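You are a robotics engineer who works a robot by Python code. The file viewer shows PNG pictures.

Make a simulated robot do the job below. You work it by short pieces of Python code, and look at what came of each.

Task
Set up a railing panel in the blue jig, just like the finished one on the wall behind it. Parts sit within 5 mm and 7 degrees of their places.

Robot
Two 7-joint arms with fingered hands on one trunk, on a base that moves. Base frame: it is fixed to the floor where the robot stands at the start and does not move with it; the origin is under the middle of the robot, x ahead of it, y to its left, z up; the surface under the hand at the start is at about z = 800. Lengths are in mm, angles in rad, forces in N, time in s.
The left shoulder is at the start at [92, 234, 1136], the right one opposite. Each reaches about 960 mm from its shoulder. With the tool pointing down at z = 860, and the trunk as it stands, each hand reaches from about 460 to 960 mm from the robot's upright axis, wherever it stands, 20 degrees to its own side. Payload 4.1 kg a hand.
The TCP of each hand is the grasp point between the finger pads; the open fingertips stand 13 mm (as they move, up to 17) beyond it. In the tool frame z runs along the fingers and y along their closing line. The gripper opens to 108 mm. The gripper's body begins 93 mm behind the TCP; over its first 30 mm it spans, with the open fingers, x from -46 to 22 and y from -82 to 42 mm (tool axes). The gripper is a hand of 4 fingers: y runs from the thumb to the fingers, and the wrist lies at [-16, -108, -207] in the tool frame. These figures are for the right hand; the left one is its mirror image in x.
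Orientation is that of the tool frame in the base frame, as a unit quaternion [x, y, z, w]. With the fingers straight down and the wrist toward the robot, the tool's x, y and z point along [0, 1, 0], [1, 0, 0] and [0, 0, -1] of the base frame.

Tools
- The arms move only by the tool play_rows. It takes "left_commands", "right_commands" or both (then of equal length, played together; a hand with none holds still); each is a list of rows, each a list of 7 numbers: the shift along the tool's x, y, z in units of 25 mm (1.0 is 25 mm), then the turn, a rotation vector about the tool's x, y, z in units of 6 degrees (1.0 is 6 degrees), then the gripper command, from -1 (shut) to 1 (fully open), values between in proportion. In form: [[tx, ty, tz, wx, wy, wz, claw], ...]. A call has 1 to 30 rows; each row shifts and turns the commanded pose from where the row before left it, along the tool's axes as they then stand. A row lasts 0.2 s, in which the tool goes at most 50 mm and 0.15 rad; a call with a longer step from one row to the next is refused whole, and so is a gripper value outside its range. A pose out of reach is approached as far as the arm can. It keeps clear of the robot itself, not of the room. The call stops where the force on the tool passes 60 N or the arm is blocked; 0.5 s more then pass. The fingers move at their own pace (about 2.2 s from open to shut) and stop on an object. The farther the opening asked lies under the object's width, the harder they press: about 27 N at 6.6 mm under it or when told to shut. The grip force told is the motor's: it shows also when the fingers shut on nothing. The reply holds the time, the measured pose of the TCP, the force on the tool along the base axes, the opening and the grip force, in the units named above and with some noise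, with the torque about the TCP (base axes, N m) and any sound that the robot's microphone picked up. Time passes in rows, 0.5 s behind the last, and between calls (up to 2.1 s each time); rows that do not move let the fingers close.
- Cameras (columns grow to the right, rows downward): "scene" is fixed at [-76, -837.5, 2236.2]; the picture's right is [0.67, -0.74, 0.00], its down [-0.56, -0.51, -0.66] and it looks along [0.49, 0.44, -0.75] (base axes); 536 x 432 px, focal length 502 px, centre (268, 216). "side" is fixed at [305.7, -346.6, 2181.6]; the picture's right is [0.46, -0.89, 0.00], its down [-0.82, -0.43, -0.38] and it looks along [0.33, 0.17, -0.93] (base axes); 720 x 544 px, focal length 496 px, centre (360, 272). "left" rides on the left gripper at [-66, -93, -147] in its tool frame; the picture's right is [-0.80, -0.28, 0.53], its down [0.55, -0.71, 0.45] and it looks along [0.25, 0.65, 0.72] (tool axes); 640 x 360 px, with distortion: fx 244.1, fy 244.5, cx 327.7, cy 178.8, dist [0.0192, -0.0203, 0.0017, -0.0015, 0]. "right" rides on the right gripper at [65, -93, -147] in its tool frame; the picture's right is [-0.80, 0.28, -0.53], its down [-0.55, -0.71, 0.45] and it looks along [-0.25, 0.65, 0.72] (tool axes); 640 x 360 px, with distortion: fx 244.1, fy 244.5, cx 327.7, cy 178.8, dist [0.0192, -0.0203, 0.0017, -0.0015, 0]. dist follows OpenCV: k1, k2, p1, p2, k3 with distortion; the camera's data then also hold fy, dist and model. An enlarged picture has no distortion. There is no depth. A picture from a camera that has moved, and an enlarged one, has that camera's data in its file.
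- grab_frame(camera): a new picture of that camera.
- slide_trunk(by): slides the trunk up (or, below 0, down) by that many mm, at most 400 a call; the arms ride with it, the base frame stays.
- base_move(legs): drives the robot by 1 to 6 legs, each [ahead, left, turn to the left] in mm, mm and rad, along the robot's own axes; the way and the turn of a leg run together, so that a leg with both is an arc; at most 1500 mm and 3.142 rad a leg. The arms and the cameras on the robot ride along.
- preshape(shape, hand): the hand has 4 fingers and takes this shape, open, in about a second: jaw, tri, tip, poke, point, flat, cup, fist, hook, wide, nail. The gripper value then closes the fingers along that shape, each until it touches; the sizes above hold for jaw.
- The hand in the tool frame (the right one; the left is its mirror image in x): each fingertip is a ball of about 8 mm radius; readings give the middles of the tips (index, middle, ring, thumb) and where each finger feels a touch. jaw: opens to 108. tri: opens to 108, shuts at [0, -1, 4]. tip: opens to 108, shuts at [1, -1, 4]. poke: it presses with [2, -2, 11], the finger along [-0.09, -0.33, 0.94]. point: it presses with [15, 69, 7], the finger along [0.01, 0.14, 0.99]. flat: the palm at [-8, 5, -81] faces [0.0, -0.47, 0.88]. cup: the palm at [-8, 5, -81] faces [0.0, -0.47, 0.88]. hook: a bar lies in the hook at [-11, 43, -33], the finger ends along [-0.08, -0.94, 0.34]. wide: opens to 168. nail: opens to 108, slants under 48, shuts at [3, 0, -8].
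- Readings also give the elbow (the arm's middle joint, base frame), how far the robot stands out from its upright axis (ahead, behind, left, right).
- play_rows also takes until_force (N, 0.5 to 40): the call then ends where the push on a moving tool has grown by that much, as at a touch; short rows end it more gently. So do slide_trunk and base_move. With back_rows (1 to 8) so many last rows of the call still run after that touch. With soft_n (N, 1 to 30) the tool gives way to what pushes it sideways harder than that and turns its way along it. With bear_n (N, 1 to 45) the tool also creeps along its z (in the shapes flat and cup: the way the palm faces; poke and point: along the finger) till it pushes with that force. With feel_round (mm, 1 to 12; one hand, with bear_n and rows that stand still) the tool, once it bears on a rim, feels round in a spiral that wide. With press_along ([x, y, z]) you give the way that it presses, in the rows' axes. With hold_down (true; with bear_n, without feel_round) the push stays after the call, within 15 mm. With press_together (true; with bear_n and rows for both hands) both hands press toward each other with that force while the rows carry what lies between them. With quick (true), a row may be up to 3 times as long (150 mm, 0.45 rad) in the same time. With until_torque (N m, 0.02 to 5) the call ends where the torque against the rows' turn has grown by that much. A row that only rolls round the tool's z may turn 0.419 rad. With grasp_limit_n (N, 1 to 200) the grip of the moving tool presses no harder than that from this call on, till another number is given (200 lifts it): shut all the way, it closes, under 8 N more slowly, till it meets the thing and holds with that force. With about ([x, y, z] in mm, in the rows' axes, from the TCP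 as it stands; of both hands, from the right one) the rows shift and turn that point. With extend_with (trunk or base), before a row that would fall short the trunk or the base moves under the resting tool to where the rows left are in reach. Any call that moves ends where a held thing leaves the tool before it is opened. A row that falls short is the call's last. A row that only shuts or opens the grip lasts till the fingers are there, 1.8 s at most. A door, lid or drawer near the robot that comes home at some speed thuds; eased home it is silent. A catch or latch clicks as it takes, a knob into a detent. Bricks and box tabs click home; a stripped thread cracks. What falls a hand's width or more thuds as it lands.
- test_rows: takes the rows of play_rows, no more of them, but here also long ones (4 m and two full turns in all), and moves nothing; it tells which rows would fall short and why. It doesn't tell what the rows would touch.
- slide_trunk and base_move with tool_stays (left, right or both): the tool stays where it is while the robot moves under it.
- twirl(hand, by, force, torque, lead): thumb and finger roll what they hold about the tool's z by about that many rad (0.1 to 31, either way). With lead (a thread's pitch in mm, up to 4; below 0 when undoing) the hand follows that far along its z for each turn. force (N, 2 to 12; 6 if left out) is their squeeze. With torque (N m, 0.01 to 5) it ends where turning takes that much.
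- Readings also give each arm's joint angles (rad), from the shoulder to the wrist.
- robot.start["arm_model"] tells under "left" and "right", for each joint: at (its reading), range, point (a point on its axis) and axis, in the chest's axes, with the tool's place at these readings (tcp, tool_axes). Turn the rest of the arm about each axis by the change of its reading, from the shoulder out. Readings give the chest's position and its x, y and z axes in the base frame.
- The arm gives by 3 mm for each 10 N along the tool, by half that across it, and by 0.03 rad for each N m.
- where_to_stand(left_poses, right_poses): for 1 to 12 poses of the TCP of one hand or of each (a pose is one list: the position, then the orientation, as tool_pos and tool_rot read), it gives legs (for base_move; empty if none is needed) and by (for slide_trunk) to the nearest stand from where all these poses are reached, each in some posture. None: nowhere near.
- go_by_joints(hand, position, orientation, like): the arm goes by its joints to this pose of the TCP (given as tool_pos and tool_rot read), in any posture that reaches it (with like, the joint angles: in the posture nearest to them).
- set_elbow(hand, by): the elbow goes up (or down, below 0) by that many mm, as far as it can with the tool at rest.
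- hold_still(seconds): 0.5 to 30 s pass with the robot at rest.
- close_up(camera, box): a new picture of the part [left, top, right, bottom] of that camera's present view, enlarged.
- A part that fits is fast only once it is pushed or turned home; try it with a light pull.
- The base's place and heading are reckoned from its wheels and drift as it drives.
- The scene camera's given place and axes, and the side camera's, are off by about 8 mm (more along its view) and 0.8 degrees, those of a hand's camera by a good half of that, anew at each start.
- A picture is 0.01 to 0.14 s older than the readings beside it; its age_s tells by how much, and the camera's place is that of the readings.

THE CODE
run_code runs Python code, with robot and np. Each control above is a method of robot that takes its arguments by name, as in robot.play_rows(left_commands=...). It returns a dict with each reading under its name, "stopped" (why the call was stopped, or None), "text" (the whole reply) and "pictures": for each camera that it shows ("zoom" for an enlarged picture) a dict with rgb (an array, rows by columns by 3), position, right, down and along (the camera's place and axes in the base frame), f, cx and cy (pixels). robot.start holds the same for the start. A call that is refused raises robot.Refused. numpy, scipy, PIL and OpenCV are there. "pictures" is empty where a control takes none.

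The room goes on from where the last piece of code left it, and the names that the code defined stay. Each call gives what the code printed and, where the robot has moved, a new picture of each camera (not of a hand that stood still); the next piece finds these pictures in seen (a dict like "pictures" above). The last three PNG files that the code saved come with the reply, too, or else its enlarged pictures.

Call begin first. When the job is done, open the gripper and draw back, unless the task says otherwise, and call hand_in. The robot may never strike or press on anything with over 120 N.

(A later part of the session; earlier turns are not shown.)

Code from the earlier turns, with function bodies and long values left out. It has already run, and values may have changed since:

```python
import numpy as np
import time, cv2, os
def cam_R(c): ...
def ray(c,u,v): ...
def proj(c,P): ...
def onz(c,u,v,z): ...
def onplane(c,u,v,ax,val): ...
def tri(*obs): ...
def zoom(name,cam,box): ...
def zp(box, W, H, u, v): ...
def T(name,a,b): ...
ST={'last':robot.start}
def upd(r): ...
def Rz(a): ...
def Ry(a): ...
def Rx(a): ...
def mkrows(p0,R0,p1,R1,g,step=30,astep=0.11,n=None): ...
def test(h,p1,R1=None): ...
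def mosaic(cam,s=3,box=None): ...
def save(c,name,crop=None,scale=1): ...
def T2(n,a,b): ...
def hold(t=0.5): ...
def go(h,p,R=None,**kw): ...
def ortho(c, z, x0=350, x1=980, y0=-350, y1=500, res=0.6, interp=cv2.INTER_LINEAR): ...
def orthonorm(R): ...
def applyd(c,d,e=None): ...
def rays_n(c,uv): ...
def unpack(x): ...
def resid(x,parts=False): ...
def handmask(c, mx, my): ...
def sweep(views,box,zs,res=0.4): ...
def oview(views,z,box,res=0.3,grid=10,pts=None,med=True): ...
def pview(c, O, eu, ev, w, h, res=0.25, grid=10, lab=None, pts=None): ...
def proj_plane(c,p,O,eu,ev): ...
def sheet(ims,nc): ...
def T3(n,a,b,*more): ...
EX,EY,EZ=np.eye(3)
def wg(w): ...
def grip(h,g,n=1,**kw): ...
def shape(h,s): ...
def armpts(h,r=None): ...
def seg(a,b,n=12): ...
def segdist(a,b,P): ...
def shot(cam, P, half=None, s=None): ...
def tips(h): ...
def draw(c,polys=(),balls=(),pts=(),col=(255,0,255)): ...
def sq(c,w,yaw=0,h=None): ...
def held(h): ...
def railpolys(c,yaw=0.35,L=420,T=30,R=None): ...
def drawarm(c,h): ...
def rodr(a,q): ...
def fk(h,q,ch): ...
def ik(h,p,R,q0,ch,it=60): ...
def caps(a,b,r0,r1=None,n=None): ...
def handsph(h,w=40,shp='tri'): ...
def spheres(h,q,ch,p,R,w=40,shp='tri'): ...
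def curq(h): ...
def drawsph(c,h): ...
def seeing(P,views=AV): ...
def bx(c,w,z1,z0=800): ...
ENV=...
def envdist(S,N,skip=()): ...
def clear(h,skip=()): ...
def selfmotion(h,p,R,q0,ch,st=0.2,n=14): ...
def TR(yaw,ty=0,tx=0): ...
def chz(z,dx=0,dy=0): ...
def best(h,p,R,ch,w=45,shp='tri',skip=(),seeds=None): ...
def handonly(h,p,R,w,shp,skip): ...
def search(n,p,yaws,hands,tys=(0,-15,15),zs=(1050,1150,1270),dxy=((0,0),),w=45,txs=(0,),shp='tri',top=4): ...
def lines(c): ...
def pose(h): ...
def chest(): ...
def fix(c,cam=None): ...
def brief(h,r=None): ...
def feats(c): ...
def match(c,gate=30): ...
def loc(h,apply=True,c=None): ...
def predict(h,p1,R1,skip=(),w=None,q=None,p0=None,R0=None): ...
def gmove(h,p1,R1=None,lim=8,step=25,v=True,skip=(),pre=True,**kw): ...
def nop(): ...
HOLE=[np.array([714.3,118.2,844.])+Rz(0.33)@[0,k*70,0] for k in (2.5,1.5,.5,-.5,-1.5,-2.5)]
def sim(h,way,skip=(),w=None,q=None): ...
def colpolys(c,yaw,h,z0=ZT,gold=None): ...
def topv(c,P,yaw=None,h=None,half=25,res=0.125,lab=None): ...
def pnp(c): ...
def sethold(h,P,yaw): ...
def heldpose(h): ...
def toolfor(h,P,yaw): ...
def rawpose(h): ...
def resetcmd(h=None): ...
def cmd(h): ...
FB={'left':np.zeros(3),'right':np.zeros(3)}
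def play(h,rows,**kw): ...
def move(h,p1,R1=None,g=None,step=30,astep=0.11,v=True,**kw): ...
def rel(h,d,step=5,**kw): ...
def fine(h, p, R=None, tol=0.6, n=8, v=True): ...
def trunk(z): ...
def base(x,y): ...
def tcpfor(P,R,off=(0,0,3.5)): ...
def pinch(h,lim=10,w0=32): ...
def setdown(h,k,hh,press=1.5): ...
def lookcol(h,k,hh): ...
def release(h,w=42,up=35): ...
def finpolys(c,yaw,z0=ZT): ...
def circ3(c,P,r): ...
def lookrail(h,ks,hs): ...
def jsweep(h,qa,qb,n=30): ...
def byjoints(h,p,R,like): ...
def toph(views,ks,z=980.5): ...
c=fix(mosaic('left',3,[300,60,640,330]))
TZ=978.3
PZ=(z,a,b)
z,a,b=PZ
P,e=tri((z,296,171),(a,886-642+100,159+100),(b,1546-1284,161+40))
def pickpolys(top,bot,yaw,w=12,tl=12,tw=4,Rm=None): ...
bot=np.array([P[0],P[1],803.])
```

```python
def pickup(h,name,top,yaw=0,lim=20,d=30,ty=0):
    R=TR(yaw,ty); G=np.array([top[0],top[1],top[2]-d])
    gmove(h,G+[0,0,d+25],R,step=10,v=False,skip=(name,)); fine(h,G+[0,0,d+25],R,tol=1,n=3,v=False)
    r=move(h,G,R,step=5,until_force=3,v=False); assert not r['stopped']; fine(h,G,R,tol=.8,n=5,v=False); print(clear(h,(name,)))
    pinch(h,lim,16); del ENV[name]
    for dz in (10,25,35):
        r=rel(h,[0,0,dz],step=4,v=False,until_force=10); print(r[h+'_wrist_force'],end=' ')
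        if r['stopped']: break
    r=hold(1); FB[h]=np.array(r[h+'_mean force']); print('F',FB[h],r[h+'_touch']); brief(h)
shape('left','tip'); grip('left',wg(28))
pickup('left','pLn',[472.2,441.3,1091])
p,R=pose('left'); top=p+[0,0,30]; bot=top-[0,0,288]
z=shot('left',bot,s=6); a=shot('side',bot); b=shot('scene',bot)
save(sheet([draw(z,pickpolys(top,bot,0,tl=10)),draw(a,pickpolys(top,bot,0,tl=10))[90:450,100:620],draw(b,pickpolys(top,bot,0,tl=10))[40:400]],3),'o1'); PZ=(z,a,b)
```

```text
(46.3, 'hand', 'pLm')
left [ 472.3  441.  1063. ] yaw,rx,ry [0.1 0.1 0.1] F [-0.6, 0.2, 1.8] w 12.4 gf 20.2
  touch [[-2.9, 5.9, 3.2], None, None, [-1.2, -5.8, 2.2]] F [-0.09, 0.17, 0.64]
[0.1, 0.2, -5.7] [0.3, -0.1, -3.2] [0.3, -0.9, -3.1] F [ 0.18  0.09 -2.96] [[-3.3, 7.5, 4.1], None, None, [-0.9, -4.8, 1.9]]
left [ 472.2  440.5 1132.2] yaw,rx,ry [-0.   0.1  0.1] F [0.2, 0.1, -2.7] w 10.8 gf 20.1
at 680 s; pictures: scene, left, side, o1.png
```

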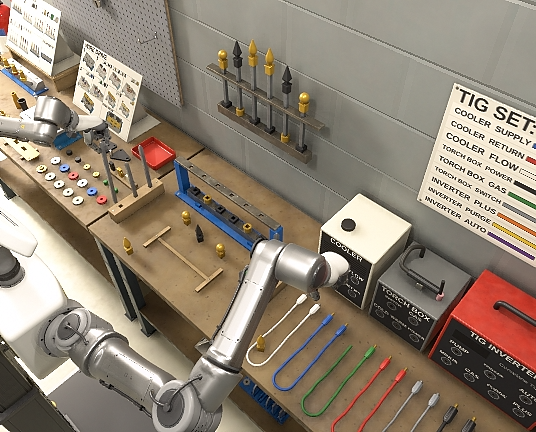

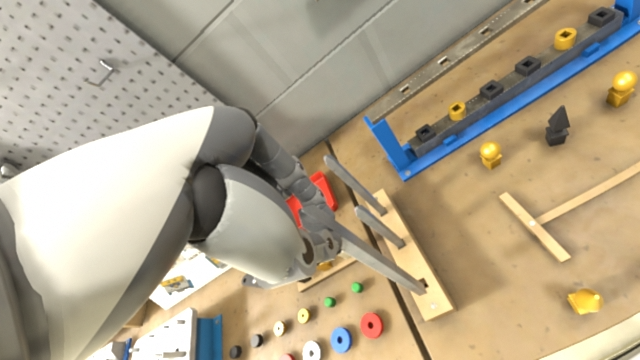

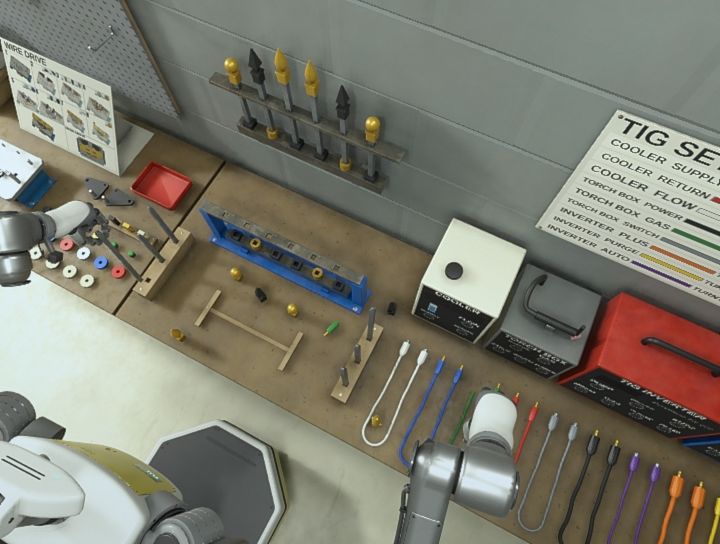

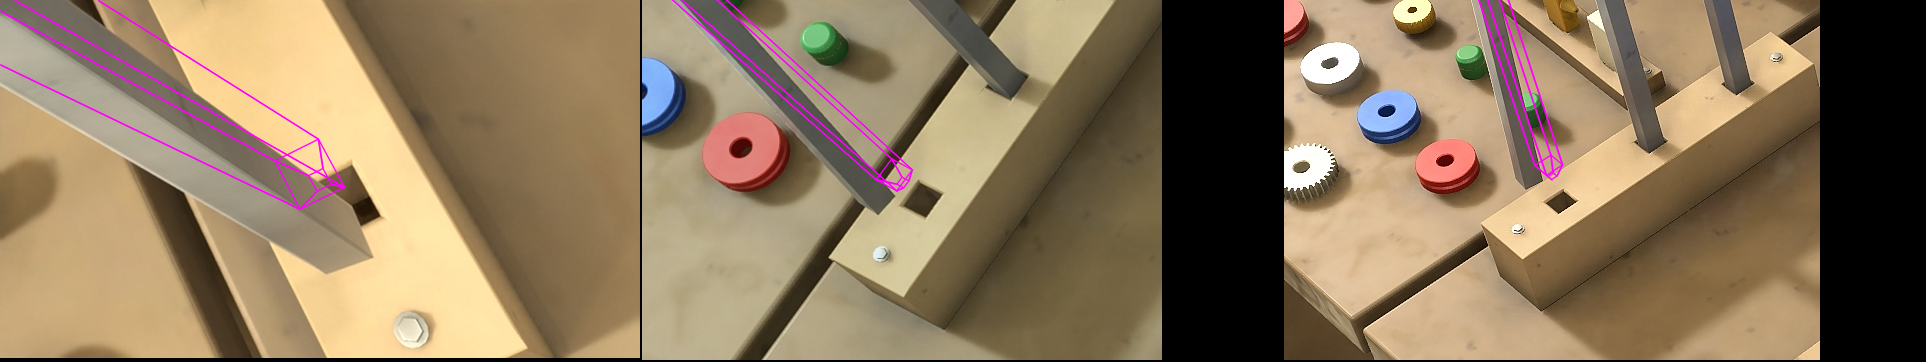

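```python
rel('left',[0,0,60],step=8); gmove('left',[520,330,1260],TR(0),step=15); r=hold(2); print(r['left_touch'],r['left_fingertips'])
gmove('right',[520,60,1130],TR(60),v=False); hold(.5)
p,R=pose('left'); top=p+[0,0,30]; bot=top-[16,0,288]
z=shot('left',bot,s=6); a=shot('side',bot); b=shot('right',bot)
save(sheet([z['rgb'],a['rgb'][90:450,100:620],b['rgb']],3),'o1'); PZ=(z,a,b); print(bot)
```

```text
left [ 473.5  440.5 1192.9] yaw,rx,ry [-0.   0.1  0.1] F [0.2, -1.4, -2.7] w 10.7 gf 20.0
left [ 520.7  329.5 1259.2] yaw,rx,ry [-0.   0.1  0.1] F [0.3, 0.2, -3.6] w 10.3 gf 20.2
   clear (226.8, 'hand', 'pLf') q [ 2.3   1.37 -1.63  2.07  1.72 -1.35  1.17]
[[-1.1, 7.0, 3.8], None, None, [0.2, -4.7, 2.3]] [[-0.7, 11.5, 3.9], [8.9, -3.2, -62.5], [26.4, -5.5, -71.4], [-1.0, -9.5, 2.1]]
[ 503.713  330.453 1001.5  ]
at 697 s; pictures: scene, right, left, side, o1.png
```

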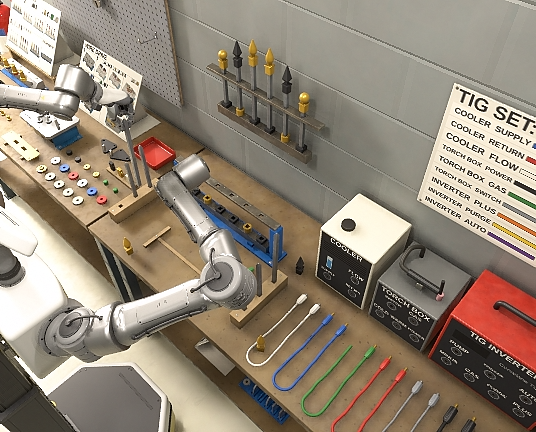

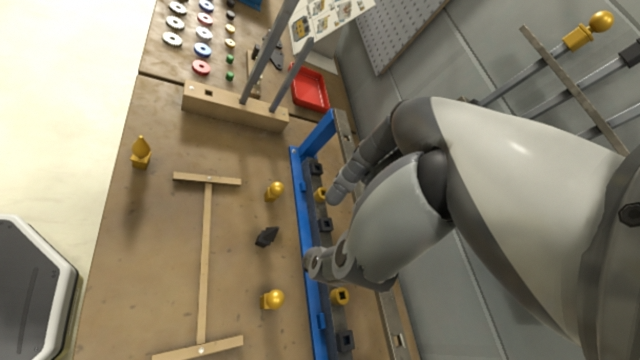

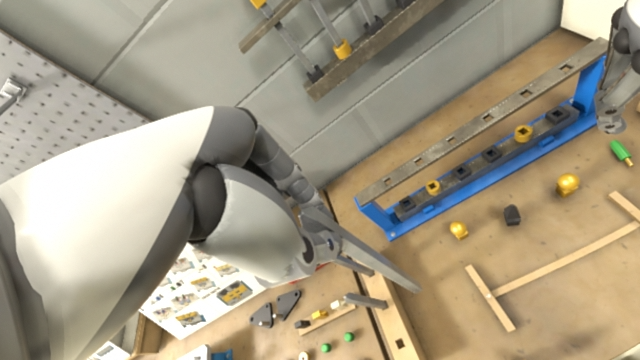

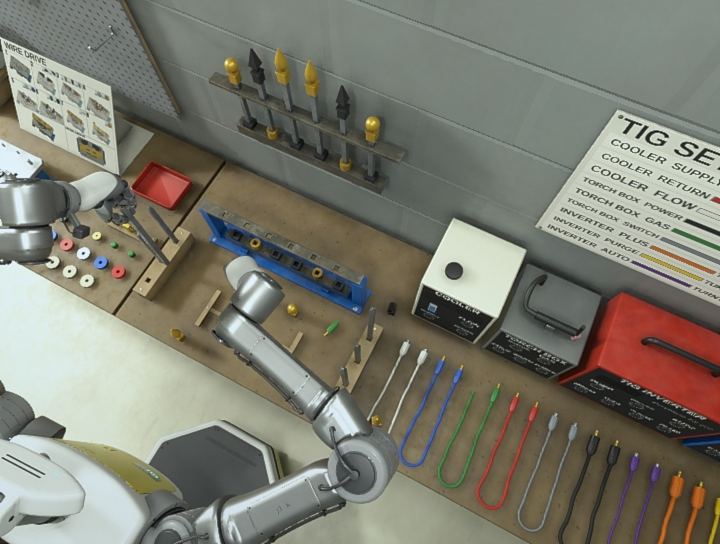

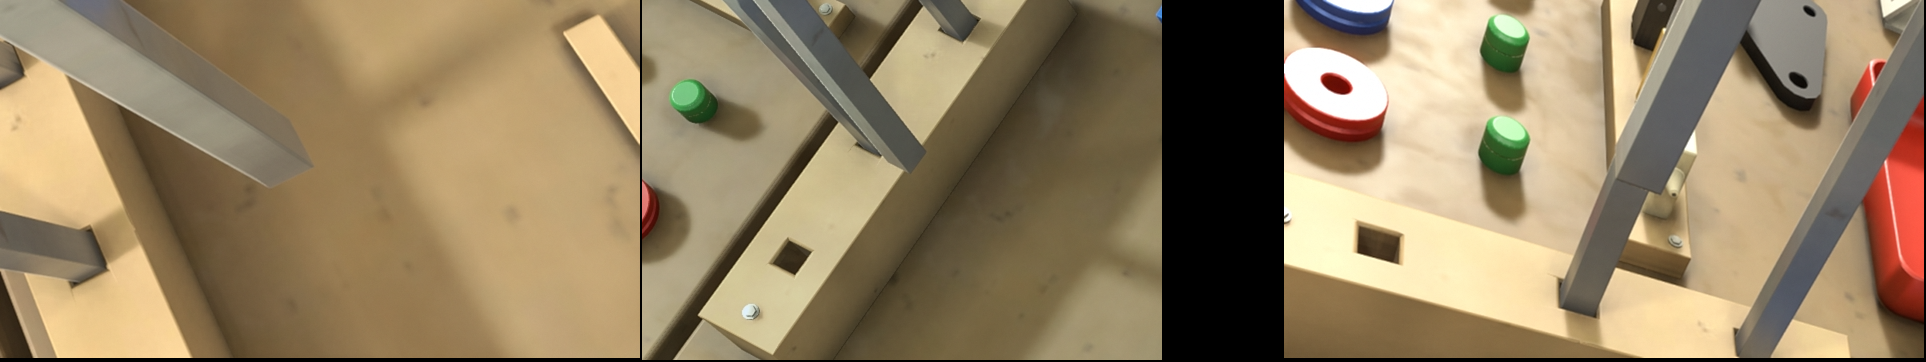

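```python
z,a,b=PZ
Bc,e=tri((z,313,167),(a,367,261),(b,332,178)); print(Bc,e)
Cc,e=tri((z,294,121),(a,383,244),(b,375,193)); print(Cc,e)
print(onz(z,271,187,Bc[2]),onz(z,313,167,Bc[2]),onz(z,294,121,Bc[2]),pose('left')[0])
def pickpolys(top,bot,yaw,w=12,tl=10,tw=4):
    top=np.array(top,float);bot=np.array(bot,float); u=top-bot; u/=np.linalg.norm(u)
    ex=Rz(yaw)@EX; ex=ex-u*(ex@u); ex/=np.linalg.norm(ex); ey=np.cross(u,ex)
    def ring(c,w): return c+np.array([ex+ey,ex-ey,-ex-ey,-ex+ey])*w/2
    rs=[ring(top,tw),ring(top-u*tl,w),ring(bot,w)]; o=list(rs)
    for i in range(4):
        for r0,r1 in zip(rs[:-1],rs[1:]): o.append(np.array([r0[i],r1[i]]))
    return o
c=fix(mosaic('left',5,[290,190,440,310])); b2=fix(mosaic('scene',6,[85,85,175,215]))
p,R=pose('left'); bot=(Bc+Cc)/2+[0,6,0]; g=p+R@[-0.8,1.1,3]; u=(g-bot)/np.linalg.norm(g-bot); top=g+u*32
print('bot',bot,'tilt',np.degrees(u[:2]))
save(sheet([draw(c,pickpolys(top,bot,0)),draw(b2,pickpolys(top,bot,0))],2),'o1')
```

```text
[ 507.169  330.034 1003.428] [1.0, 1.8, 0.9]
[ 517.574  328.534 1004.212] [0.9, 1.1, 0.4]
[ 506.18   341.343 1003.428] [ 506.176  330.033 1003.428] [ 516.894  328.875 1003.428] [ 519.713  330.453 1259.5  ]
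bot [ 512.372  335.284 1003.82 ] tilt [ 1.913 -1.276]
at 697 s; pictures: o1.png
```

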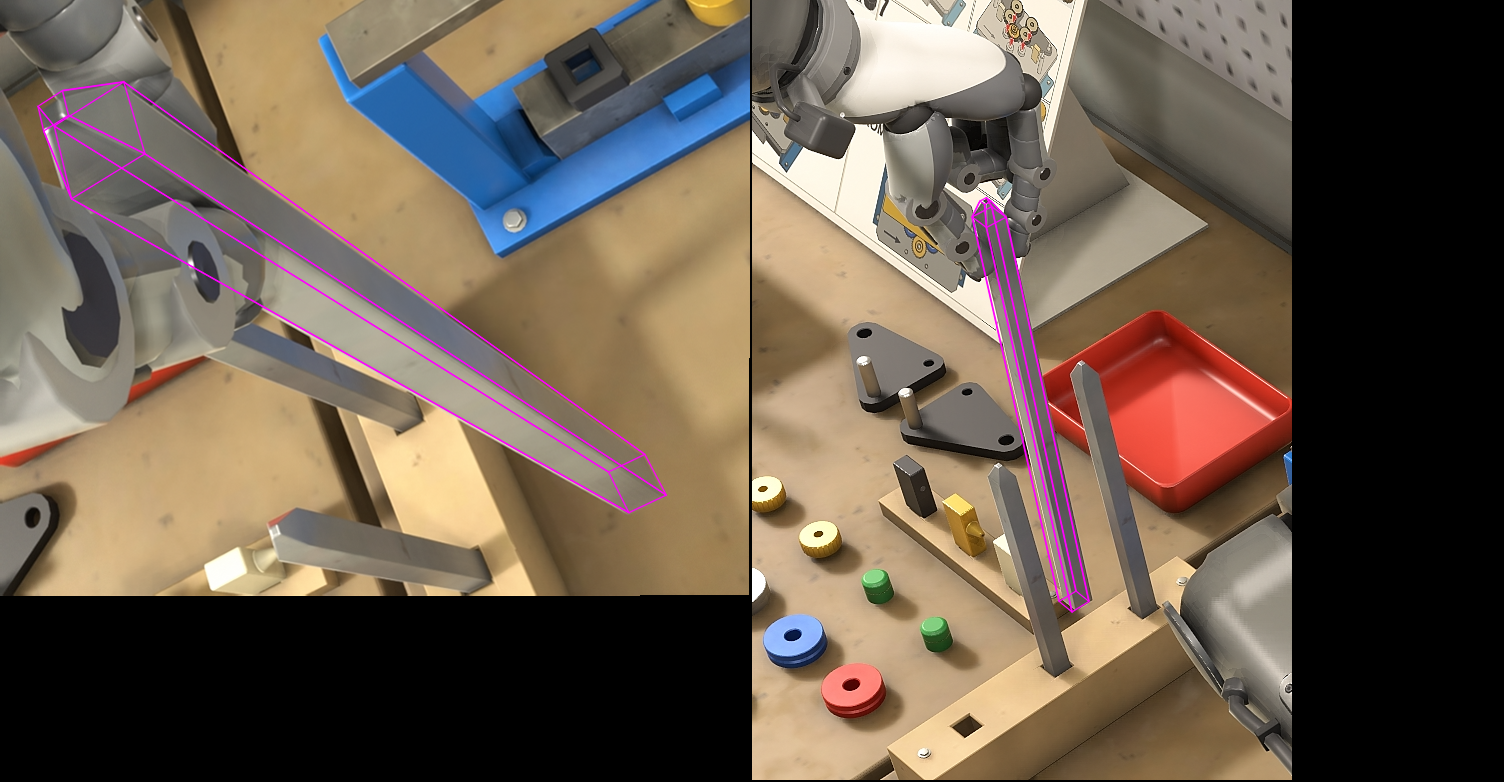

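```python
from scipy.optimize import minimize
from scipy.ndimage import map_coordinates
def grads(c,sig=1.0):
    im=cv2.GaussianBlur(np.sqrt(c['rgb'].astype(np.float32)+5),(0,0),sig)
    return cv2.Sobel(im,cv2.CV_32F,1,0,ksize=3)/8,cv2.Sobel(im,cv2.CV_32F,0,1,ksize=3)/8
def edgescore(c,G,segs,cap=0.5):
    tot=0
    A=np.array([s[0] for s in segs]);B=np.array([s[1] for s in segs]); ua=np.atleast_2d(proj(c,A)); ub=np.atleast_2d(proj(c,B))
    for (a_,b_,n,wt),p,q in zip(segs,ua,ub):
        d=q-p; nn=np.array([-d[1],d[0]])/(np.linalg.norm(d)+1e-9); t=np.linspace(.08,.92,n)[:,None]; U=(p+d*t).astype(np.float32)
        gx=cv2.remap(G[0],U[:,:1],U[:,1:],cv2.INTER_LINEAR)[:,0]; gy=cv2.remap(G[1],U[:,:1],U[:,1:],cv2.INTER_LINEAR)[:,0]
        m=np.linalg.norm(gx*nn[0]+gy*nn[1],axis=1); tot+=wt*np.mean(m/(m+cap))
    return tot
def picksegs(c,g,bot,ex,up=70,w=12):
    u=(g-bot)/np.linalg.norm(g-bot); ex=ex-u*(ex@u); ex=ex/np.linalg.norm(ex); ey=np.cross(u,ex)
    dv=c['position']-bot; sx=np.sign(dv@ex); sy=np.sign(dv@ey)
    Bn=bot+(sx*ex+sy*ey)*w/2; A=bot+(sx*ex-sy*ey)*w/2; C=bot+(-sx*ex+sy*ey)*w/2
    return [(A,A+u*up,24,1.),(C,C+u*up,24,1.),(Bn,Bn+u*up,24,.7),(A,Bn,10,.6),(Bn,C,10,.6)]
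PK={}
def track(h,rng=14,show=None,c=None):
    s=PK[h]; p,R=pose(h); tc=[np.array(t) for t in ST['last'][h+'_touch'] if t is not None]
    g=p+R@np.mean(tc,0); b0=p+R@s['bot']
    if c is None: c=shot(h,b0+[0,0,25],s=6)
    def mk(x):
        b=s['bot']+np.array([x[0],x[1],0]); d=b-np.mean(tc,0); b=np.mean(tc,0)+d*s['L']/np.linalg.norm(d)
        return p+R@b,R@Rz(s['yaw']+(x[2] if len(x)>2 else 0))@EY,b
    G=grads(c,2.2); best_=max((edgescore(c,G,picksegs(c,g,*mk((i,j))[:2]),.3),i,j) for i in np.arange(-rng,rng+.1,1.) for j in np.arange(-rng,rng+.1,1.))
    G=grads(c,1.0); f=lambda x:-edgescore(c,G,picksegs(c,g,*mk(x)[:2]))+0.001*x[2]**2
    x0=np.array([best_[1],best_[2],0.]); o=minimize(f,x0,method='Nelder-Mead',options=dict(initial_simplex=np.vstack([x0,x0+np.diag([.7,.7,3])]),xatol=.03,fatol=1e-4))
    bw,ex,b=mk(o.x); s['bot']=b; s['dyaw']=o.x[2]; s['g']=np.mean(tc,0); s['c']=c
    u=(g-bw)/np.linalg.norm(g-bw); yw=np.degrees(np.arctan2(ex[1],ex[0]))
    print('  tip tool',b.round(1),'world',bw.round(1),'lean',np.degrees(u[:2]).round(2),'yaw %.1f'%yw,'score %.2f'%-o.fun)
    s['im']=draw(c,[np.array(x[:2]) for x in picksegs(c,g,bw,ex)]); s['w']=(g,bw,yw)
    return g,bw,yw
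p,R=pose('left'); PK['left']=dict(bot=R.T@(bot-p),L=float(np.linalg.norm(g-bot)),yaw=0.); print(PK['left'])
ims=[]
track('left'); ims.append(PK['left']['im'])
for i in range(2): hold(2); track('left',6); print(ST['last']['left_fingertips'][0::3])
for d in ([0,0,3],[3,0,0],[0,3,0]): rel('left',d,v=False); track('left',8); print(ST['last']['left_fingertips'][0::3])
ims.append(PK['left']['im']); save(sheet(ims,2),'o1')
```

```text
{'bot': array([  4.83 ,  -7.343, 255.68 ]), 'L': 252.88385614785048, 'yaw': 0.0}
  tip tool [  5.3  -7.8 255.4] world [ 511.9  335.8 1004.1] lean [ 1.81 -1.49] yaw -1.7 score 1.79
  tip tool [  3.   -6.1 256.1] world [ 513.5  333.5 1003.4] lean [ 1.49 -0.89] yaw -2.0 score 1.77
[[-0.7, 11.5, 3.9], [-0.9, -11.3, 2.1]]
  tip tool [  2.   -7.1 255.9] world [ 512.6  332.5 1003.6] lean [ 1.66 -0.58] yaw -2.1 score 1.72
[[-0.7, 11.5, 3.9], [-0.9, -11.3, 2.1]]
  tip tool [  1.5  -7.  256.1] world [ 514.4  330.6 1006.3] lean [ 1.58 -0.68] yaw -2.3 score 1.73
[[-0.7, 11.5, 3.9], [-0.9, -11.3, 2.1]]
  tip tool [  1.2  -1.4 256.3] world [ 521.1  330.6 1006.8] lean [ 0.3  -0.54] yaw -2.7 score 1.62
[[-0.7, 11.5, 3.9], [-0.9, -11.3, 2.1]]
  tip tool [  5.4  -5.7 256.4] world [ 517.5  337.2 1005.1] lean [ 1.35 -1.41] yaw -2.4 score 1.69
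[[-0.7, 11.5, 3.9], [-0.9, -11.3, 2.1]]
at 703 s; pictures: scene, side, o1.png
```

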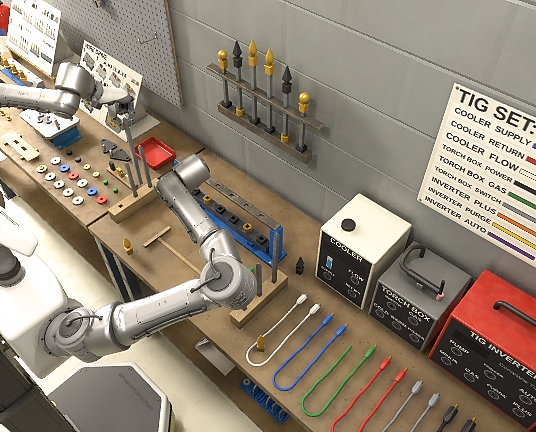

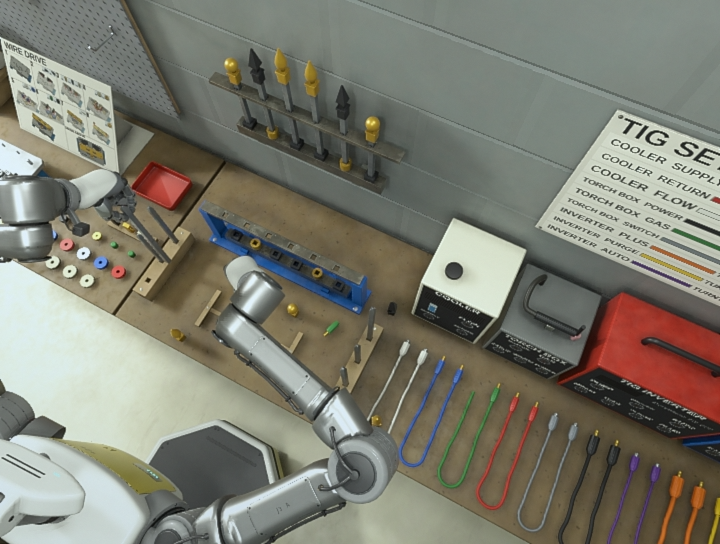

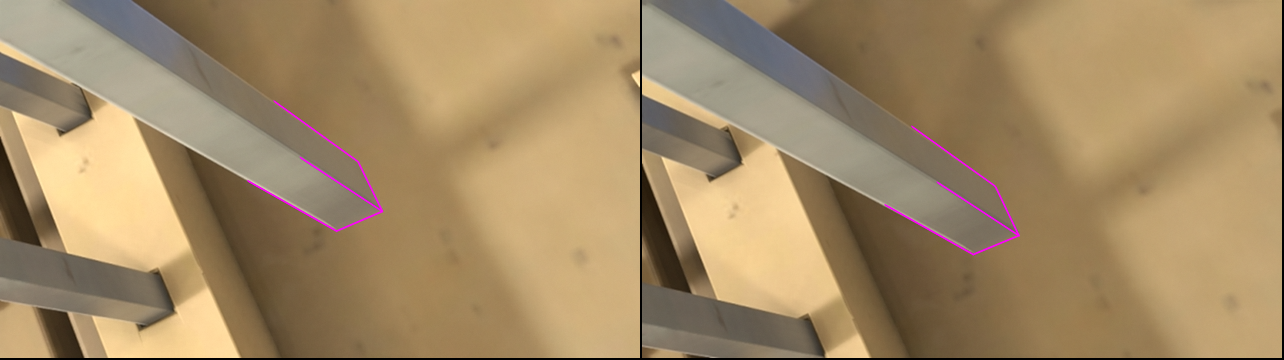

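```python
gmove('right',[540,-80,1130],TR(50),v=False)
TOP=[np.array([*h_[:2],TZ])+[-0.2,0.8,0] for h_ in HOLE]
gmove('left',[690,175,1275],TR(2),step=15)
gmove('left',TOP[2]+[5,0,256+12],TR(2),step=8)
for i in range(6): hold(1); track('left',9)
save(PK['left']['im'],'o1')
```

```text
left [ 690.6  172.9 1275.2] yaw,rx,ry [1.9 0.  0. ] F [-0.6, -0.5, -2.7] w 10.7 gf 20.0
   clear (151.4, 'hand', 'model') q [ 2.2   0.75 -1.64  1.33  1.7  -1.31  1.06]
left [ 718.2  156.  1247.2] yaw,rx,ry [1.9 0.  0. ] F [0.3, -0.8, -2.7] w 10.5 gf 19.7
   clear (123.8, 'hand', 'model') q [ 2.15  0.67 -1.66  1.24  1.68 -1.26  1.05]
  tip tool [  0.9  -5.5 255.9] world [712.7 156.6 991.4] lean [ 1.15 -0.4 ] yaw -0.3 score 1.91
  tip tool [ -0.8  -6.5 255.3] world [711.9 154.8 992. ] lean [ 1.42 -0.02] yaw -0.2 score 1.95
  tip tool [  0.8  -6.5 255. ] world [711.8 156.5 992.3] lean [ 1.44 -0.4 ] yaw -0.3 score 1.94
  tip tool [  0.1  -6.1 255.9] world [712.2 155.7 991.4] lean [ 1.3  -0.18] yaw -0.2 score 1.96
  tip tool [  0.2  -6.2 255.6] world [712.1 155.8 991.7] lean [ 1.37 -0.2 ] yaw -0.1 score 1.92
  tip tool [  0.4  -6.2 255.4] world [712.1 156.1 991.9] lean [ 1.46 -0.29] yaw -0.4 score 1.95
at 718 s; pictures: scene, right, left, side, o1.png
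```

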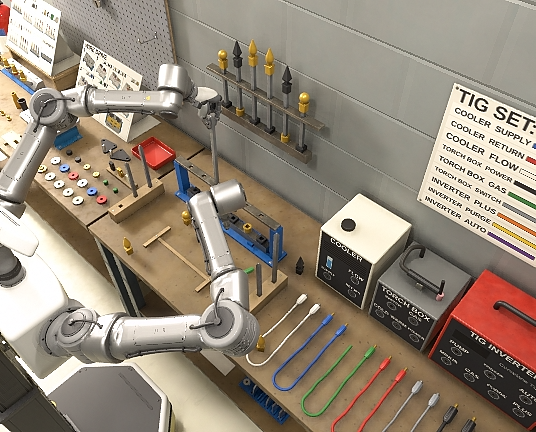

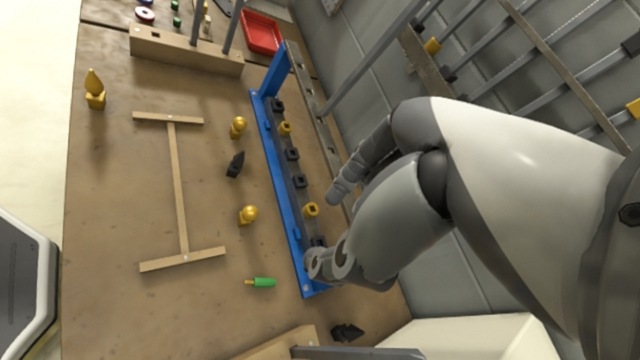

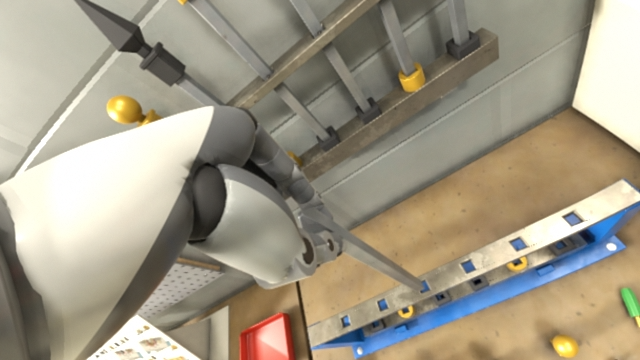

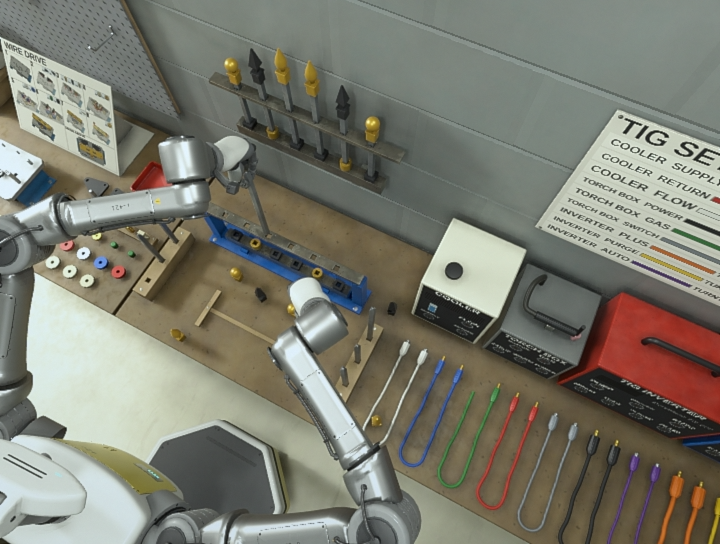

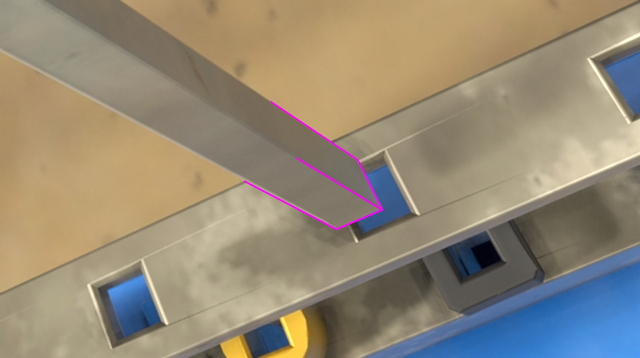

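```python
def holesegs(ks,d,z=None,w=16.2):
    S=[]
    for k in ks:
        Q=sq(TOP[k]+[d[0],d[1],0],w,.33)
        S+=[(Q[i],Q[(i+1)%4],10,1.) for i in range(4)]
    return S
def register(c,ks,rng=4):
    H,W=c['rgb'].shape[:2]; ks=[k for k in ks if 0<=k<6 and (lambda u:((u>3)&(u<[W-3,H-3])).all())(proj(c,sq(TOP[k],18)))]
    G=grads(c,1.0)
    def segs(d):
        S=holesegs(ks,d); y0=min(TOP[k][1] for k in ks)-10; y1=max(TOP[k][1] for k in ks)+10
        for sx in(-15,15): S.append((np.array([714.1-(y0-118)*.00576+sx+d[0],y0,TZ]),np.array([714.1-(y1-118)*.00576+sx+d[0],y1,TZ]),24,1.5))
        return S
    b=max((edgescore(c,G,segs((i,j)),.8),i,j) for i in np.arange(-rng,rng+.1,.5) for j in np.arange(-rng,rng+.1,.5))
    o=minimize(lambda x:-edgescore(c,G,segs(x),.8),np.array(b[1:]),method='Nelder-Mead',options=dict(initial_simplex=np.array(b[1:])+np.array([[0,0],[.3,0],[0,.3]]),xatol=.02))
    c2=dict(c); c2['position']=c['position']-np.r_[o.x,0]; return c2,o.x,ks
def track3(h,k,cams,rng=3,off=None):
    s=PK[h]; p,R=pose(h); tc=np.mean([np.array(t) for t in ST['last'][h+'_touch'] if t is not None],0); b0=p+R@s['bot']; C=[]; offs=[]
    for cam in cams:
        c=shot(cam,b0+[0,0,5],s=5 if cam in('left','right') else 6); c2,d,ks=register(c,[k-1,k+1,k-2,k+2]); C.append(c2); offs.append(d)
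    dh=np.r_[offs[0],0]; g=p+R@tc-dh; b0=b0-dh; Gs=[grads(c,1.2) for c in C]; ex0=R@Rz(s['yaw'])@EY
    f=lambda x:-sum(edgescore(c,G,picksegs(c,g,b0+x[:3],Rz(x[3])@ex0,50),.5) for c,G in zip(C,Gs))+0.001*x[3]**2
    dv=(b0-C[0]['position']); dv/=abs(dv[2])
    t=min(np.arange(-6,6.1,.5),key=lambda t:f(np.r_[dv*t,0])); x0=np.r_[dv*t,0]
    o=minimize(f,x0,method='Nelder-Mead',options=dict(initial_simplex=np.vstack([x0,x0+np.diag([.5,.5,.7,2])]),xatol=.03,fatol=1e-4))
    bw=b0+o.x[:3]; ex=Rz(o.x[3])@ex0
    print('offs',np.round(offs,2).tolist(),'tip-hole',(bw-TOP[k]).round(2),'dx',o.x.round(2),'score %.2f'%-o.fun)
    ims=[draw(c,[np.array(x[:2]) for x in picksegs(c,g,bw,ex,50)+holesegs([k-1,k,k+1][(k==0):3-(k==5)],(0,0))]) for c in C]
    ims=[im[(im.shape[0]-360)//2:][:360,(im.shape[1]-520)//2:][:,:520] for im in ims]
    save(sheet(ims,3),'o1'); return bw,g,dh
track('left',3)
bw,g,dh=track3('left',2,['left','right','side'])
```

```text
tip tool [  0.4  -6.2 255.4] world [712.1 156.1 991.9] lean [ 1.45 -0.3 ] yaw -0.5 score 1.96
offs [[-1.53, -1.26], [-1.76, -0.18], [-0.6, -0.64]] tip-hole [ 0.15  3.54 12.29] dx [ 0.4   0.17 -1.26 -0.36] score 5.74
at 718 s; pictures: o1.png
```

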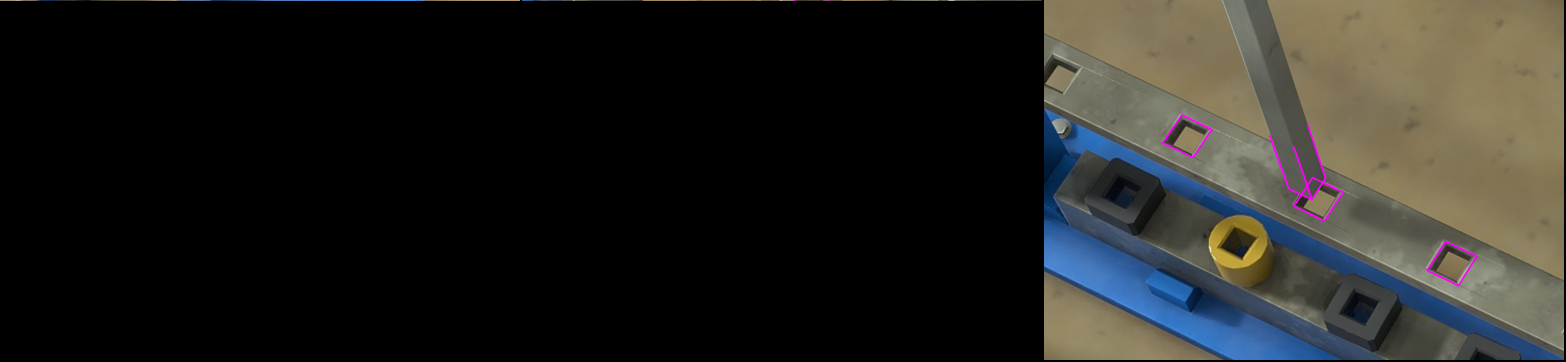

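```python
import inspect
_t3=track3
def crop(im): 
    y=max(0,(im.shape[0]-360)//2); x=max(0,(im.shape[1]-520)//2); return im[y:y+360,x:x+520]
def track3(h,k,cams,upd_=True):
    s=PK[h]; p,R=pose(h); tc=np.mean([np.array(t) for t in ST['last'][h+'_touch'] if t is not None],0); b0=p+R@s['bot']; C=[]; offs=[]
    for cam in cams:
        c=shot(cam,b0+[0,0,5],s=5 if cam in('left','right') else 6); c2,d,ks=register(c,[k-1,k+1,k-2,k+2]); C.append(c2); offs.append(d)
    dh=np.r_[offs[0],0]; g=p+R@tc-dh; b0=b0-dh; Gs=[grads(c,1.2) for c in C]; ex0=R@Rz(s['yaw'])@EY
    f=lambda x:-sum(edgescore(c,G,picksegs(c,g,b0+x[:3],Rz(x[3])@ex0,50),.5) for c,G in zip(C,Gs))+0.001*x[3]**2
    dv=(b0-C[0]['position']); dv/=abs(dv[2])
    t=min(np.arange(-7,7.1,.5),key=lambda t:f(np.r_[dv*t,0])); x0=np.r_[dv*t,0]
    o=minimize(f,x0,method='Nelder-Mead',options=dict(initial_simplex=np.vstack([x0,x0+np.diag([.5,.5,.7,2])]),xatol=.03,fatol=1e-4))
    bw=b0+o.x[:3]; ex=Rz(o.x[3])@ex0
    print('offs',np.round(offs,2).tolist(),'tip-hole',(bw-TOP[k]).round(2),'dx',o.x.round(2),'score %.2f'%-o.fun)
    save(sheet([crop(draw(c,[np.array(x[:2]) for x in picksegs(c,g,bw,ex,50)+holesegs([j for j in(k-1,k,k+1) if 0<=j<6],(0,0))])) for c in C],3),'o1')
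    if upd_: s['L']=float(np.linalg.norm(g-bw)); s['bot']=R.T@(bw+dh-p); s['dh']=dh
    return bw,g,dh
PK['left']['L']+=1.2; PK['left']['dh']=dh
def servo(h,k,hz=3.5,n=6,tol=0.7,straight=True):
    s=PK[h]
    for i in range(n):
        g,bw,yw=track(h,6); 
        e=bw-s['dh']-TOP[k]-[0,0,hz]; u=(g-bw)/np.linalg.norm(g-bw); lean=np.degrees(u[:2]); print('   err',e.round(2))
        bad=straight and i<2 and (np.abs(lean).max()>0.6 or abs(yw-.33)>1.2)
        if np.linalg.norm(e[:2])<tol and abs(e[2])<2 and not bad: return True
        p,R=cmd(h); pm,Rm=pose(h)
        if bad:
            dR=Ry(-lean[0])@Rx(lean[1])@Rz(.33-yw); arm=bw-pm
            move(h,pm-e-(dR@arm-arm),dR@Rm,step=2,astep=.006,v=False)
        else:
            tgt=pm-e; 
            if np.linalg.norm(tgt-p)<1.2: tgt[2]+=1.3 if tgt[2]>=p[2] else -1.3
            move(h,tgt,step=1.5,v=False)
        hold(3.5)
    return False
print(servo('left',2)); bw,g,dh=track3('left',2,['left','right','side'])
```

```text
tip tool [  0.6  -6.  256.7] world [712.3 156.2 990.6] lean [ 1.41 -0.33] yaw -0.3 score 1.98
   err [-0.1   3.51  8.85]
  tip tool [ -0.2  -7.3 256.5] world [710.3 149.6 984.1] lean [0.56 0.55] yaw 0.8 score 1.99
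   err [-2.06 -3.14  2.35]
  tip tool [ -1.4 -10.6 255.9] world [710.6 150.8 981.6] lean [1.32 0.71] yaw 5.1 score 1.71
   err [-1.76 -1.89 -0.23]
  tip tool [  3.3  -6.5 256.7] world [715.4 156.8 980.6] lean [ 0.45 -0.4 ] yaw -0.1 score 1.95
   err [ 3.06  4.04 -1.21]
  tip tool [  1.6 -10.2 256.3] world [709.4 149.7 983.7] lean [ 1.19 -0.01] yaw 0.4 score 2.05
   err [-2.92 -3.    1.93]
  tip tool [  0.8 -13.7 256.2] world [709.1 152.2 981. ] lean [1.87 0.32] yaw 3.0 score 1.91
   err [-3.29 -0.54 -0.83]
False
offs [[-3.13, -2.51], [-1.78, -0.25], [-0.66, -0.63]] tip-hole [-0.22 -0.27 -1.52] dx [-0.39 -2.76 -5.41  2.36] score 5.55
at 746 s; pictures: scene, left, side, o1.png
```

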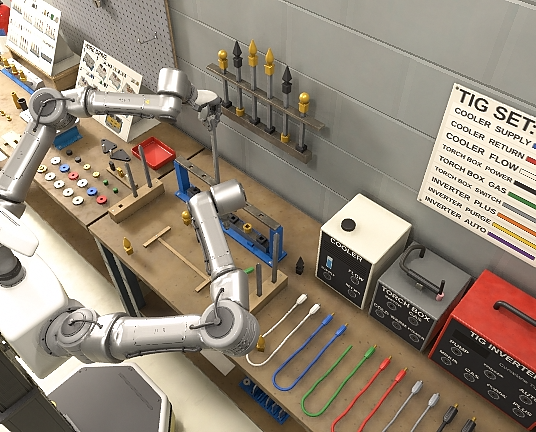

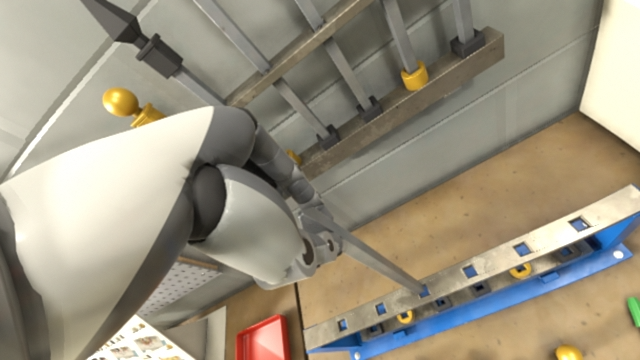

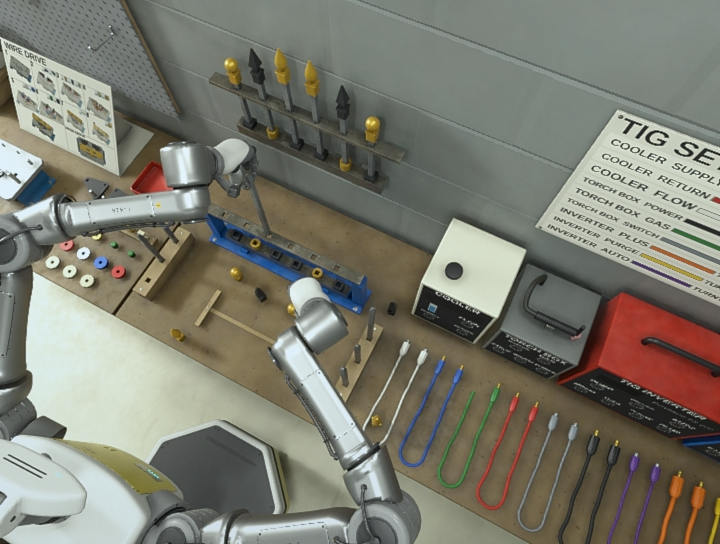

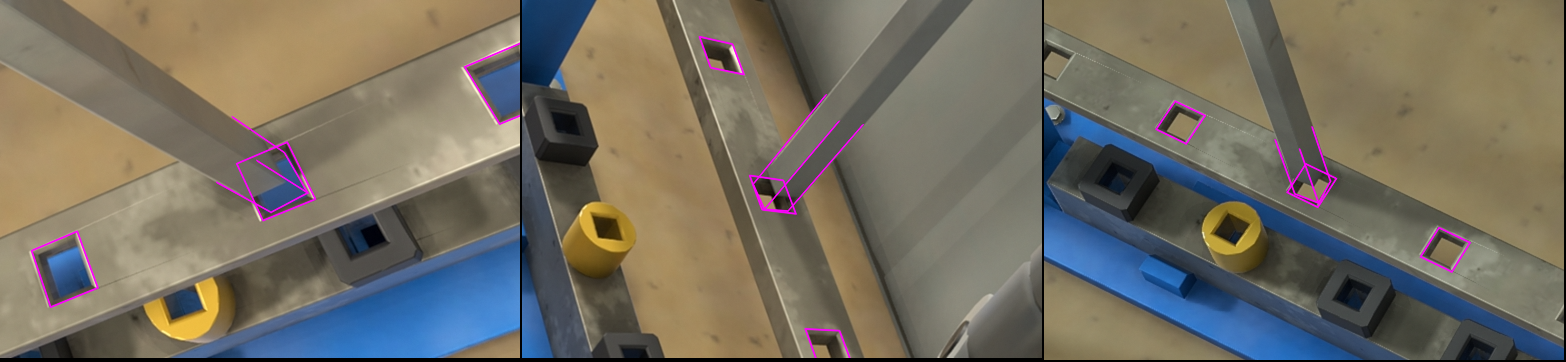

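```python
PK['left']['L']=254.1; PK['left']['bot']=np.array([0.8,-8,256.])
def measure(h,k,rng=6):
    s=PK[h]; p,R=pose(h); b0=p+R@s['bot']
    c=shot(h,b0+[0,0,8],s=5); c2,d,ks=register(c,[k-1,k+1,k-2,k+2],5); s['dh']=np.r_[d,0]
    g,bw,yw=track(h,rng,c=c); e=bw-s['dh']-TOP[k]; print('     off',d.round(1),'tip-hole',e.round(2))
    s['im']=draw(dict(c2,rgb=s['im']),[np.array(x[:2]) for x in holesegs([k],(0,0))],col=(0,255,0))
    return e,g-bw,yw
def servo(h,k,hz=9,n=6,tol=0.9,gain=0.75):
    ims=[]
    for i in range(n):
        e,u,yw=measure(h,k); ims.append(crop(PK[h]['im'])); e=e-[0,0,hz]
        ok=np.linalg.norm(e[:2])<tol and abs(e[2])<2.5
        if ok or i==n-1: break
        d=-gain*e
        if np.linalg.norm(d)<1.2: d[2]=1.2*(np.sign(d[2]) or 1)
        rel(h,d,step=1.2,v=False); hold(3.5)
    save(sheet(ims[-3:],3),'o1'); return ok
rel('left',[0,0,6],step=2,v=False); hold(3)
print(servo('left',2))
```

```text
tip tool [  2.1 -10.5 256.1] world [715.6 154.3 987.2] lean [ 1.27 -0.05] yaw 0.1 score 2.03
     off [-1.2 -2.1] tip-hole [2.81 2.48 8.87]
  tip tool [ -0.3 -15.7 256.5] world [708.1 150.2 987.4] lean [2.43 0.6 ] yaw 7.0 score 1.99
     off [-2.7 -1.4] tip-hole [-3.09 -2.35  9.15]
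  tip tool [ -4.1 -15.7 256.1] world [710.5 149.  987.9] lean [2.31 1.22] yaw 1.8 score 1.80
     off [-0.9 -2.5] tip-hole [-2.55 -2.54  9.58]
  tip tool [ -4.  -18.2 256.2] world [710.2 149.6 986.7] lean [2.78 1.46] yaw 2.6 score 1.85
     off [-0.3 -1.8] tip-hole [-3.35 -2.56  8.44]
  tip tool [ -5.1 -22.5 255.1] world [708.5 151.  987.5] lean [3.79 1.69] yaw 2.1 score 1.77
     off [-1.8 -1.3] tip-hole [-3.61 -1.67  9.23]
  tip tool [ -9.  -26.2 254.9] world [708.2 149.4 988.9] lean [4.63 2.41] yaw 2.2 score 1.70
     off [-1.8 -1.9] tip-hole [-3.87 -2.62 10.57]
False
at 773 s; pictures: scene, left, side, o1.png
```

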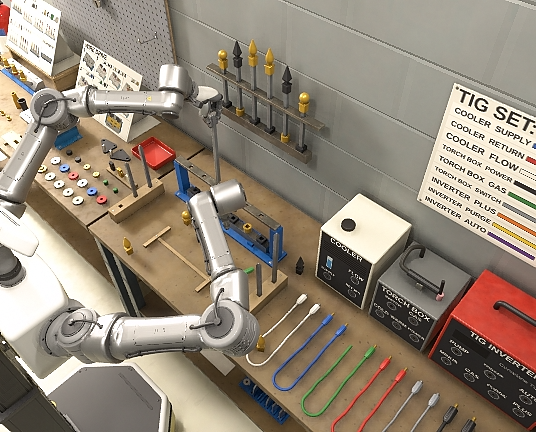

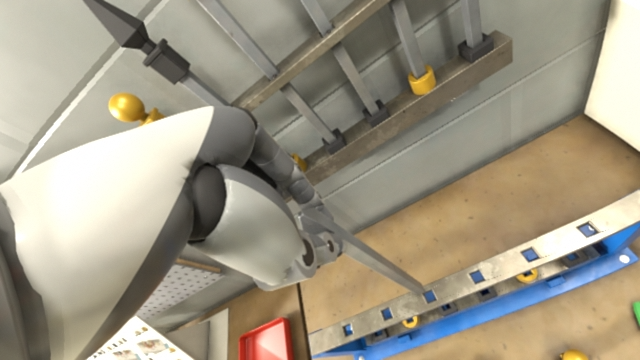

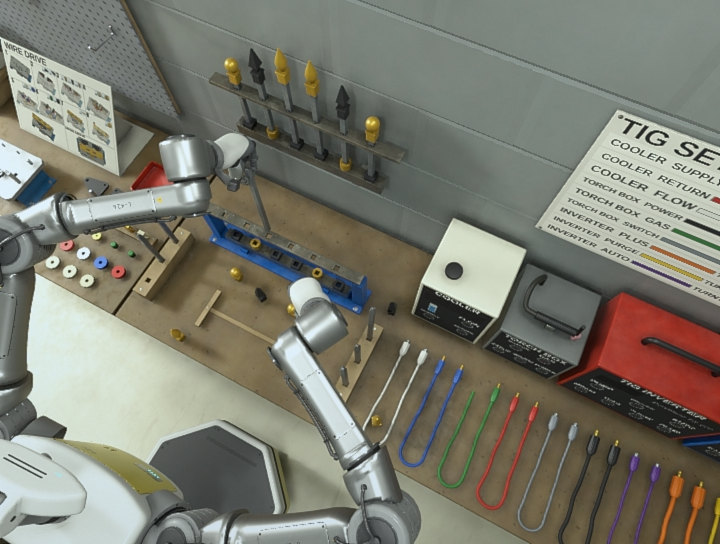

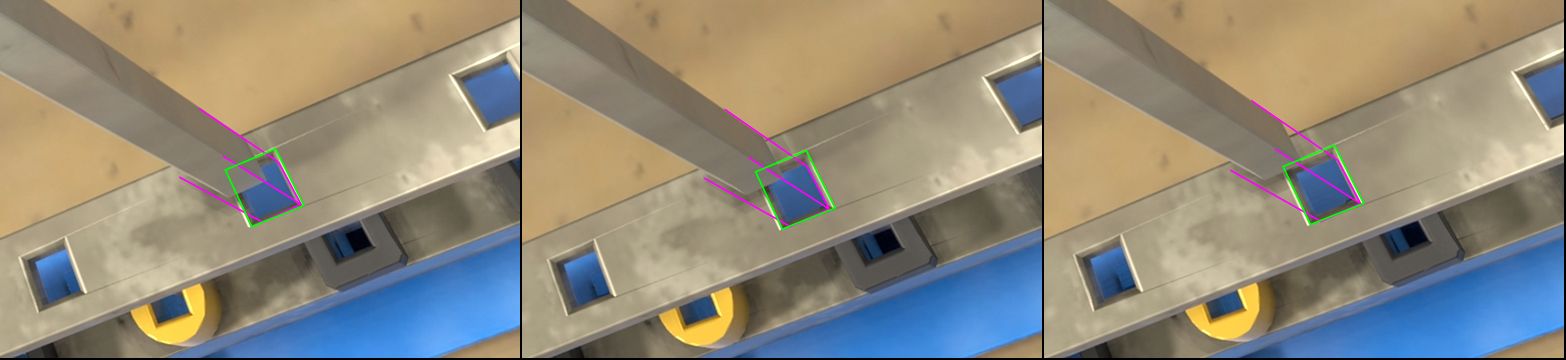

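```python
def rimmask(c2,k):
    m=np.ones(c2['rgb'].shape[:2],np.float32); t=np.zeros(m.shape,np.uint8)
    cv2.fillPoly(t,[np.round(proj(c2,sq(TOP[k],18.2,.33))).astype(np.int32)],1); cv2.fillPoly(t,[np.round(proj(c2,sq(TOP[k]+[0,0,-1],11.2,.33))).astype(np.int32)],0)
    for sx in(-15,15): cv2.polylines(t,[np.round(proj(c2,[TOP[k]+[sx+.3,-50,0],TOP[k]+[sx-.3,50,0]])).astype(np.int32)],False,1,6)
    m[t>0]=0; return m
_grads=grads; MASK=[None]
def grads(c,sig=1.0):
    G=_grads(c,sig if MASK[0] is None else min(sig,1.5))
    if MASK[0] is not None: G=(G[0]*MASK[0][...,None],G[1]*MASK[0][...,None])
    return G
def measure(h,k,rng=5):
    s=PK[h]; p,R=pose(h); b0=p+R@s['bot']
    c=shot(h,b0+[0,0,8],s=5); c2,d,ks=register(c,[k-1,k+1,k-2,k+2],5); s['dh']=np.r_[d,0]
    MASK[0]=rimmask(c2,k)
    try: g,bw,yw=track(h,rng,c=c)
    finally: MASK[0]=None
    e=bw-s['dh']-TOP[k]; print('     off',d.round(1),'tip-hole',e.round(2))
    s['im']=draw(dict(c2,rgb=s['im']),[np.array(x[:2]) for x in holesegs([k],(0,0))],col=(0,255,0))
    return e,g-bw,yw
PK['left']['bot']=np.array([0.8,-9,256.])
e,u,yw=measure('left',2); brief('left'); save(PK['left']['im'],'o1')
```

```text
tip tool [  0.2 -11.  256.2] world [723.1 159.3 987.9] lean [1.29 0.19] yaw 0.3 score 1.67
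     off [-2.  -2.2] tip-hole [11.14  7.5   9.58]
left [ 728.6  161.3 1244.2] yaw,rx,ry [ 2.7 -0.4 -1.2] F [-0.8, 0.4, -3.4] w 11.6 gf 19.6
at 773 s; pictures: o1.png
```

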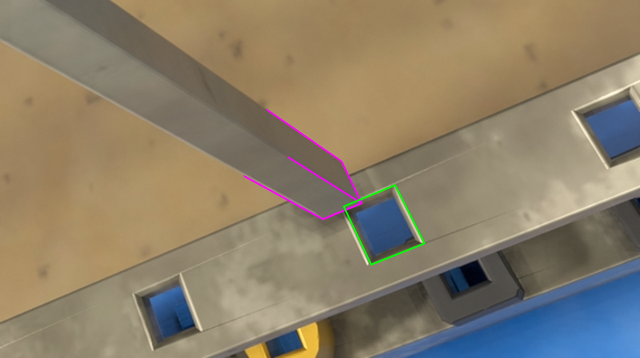

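```python
rel('left',[-10.5,-7.2,-1],step=1.5,v=False); hold(4)
print(servo('left',2,hz=8,n=4))
```

```text
tip tool [  1.9  -9.7 256. ] world [712.8 153.9 986.5] lean [1.16 0.  ] yaw -0.8 score 1.77
     off [-1.2 -1. ] tip-hole [0.1  0.89 8.16]
True
at 780 s; pictures: scene, left, side, o1.png
```

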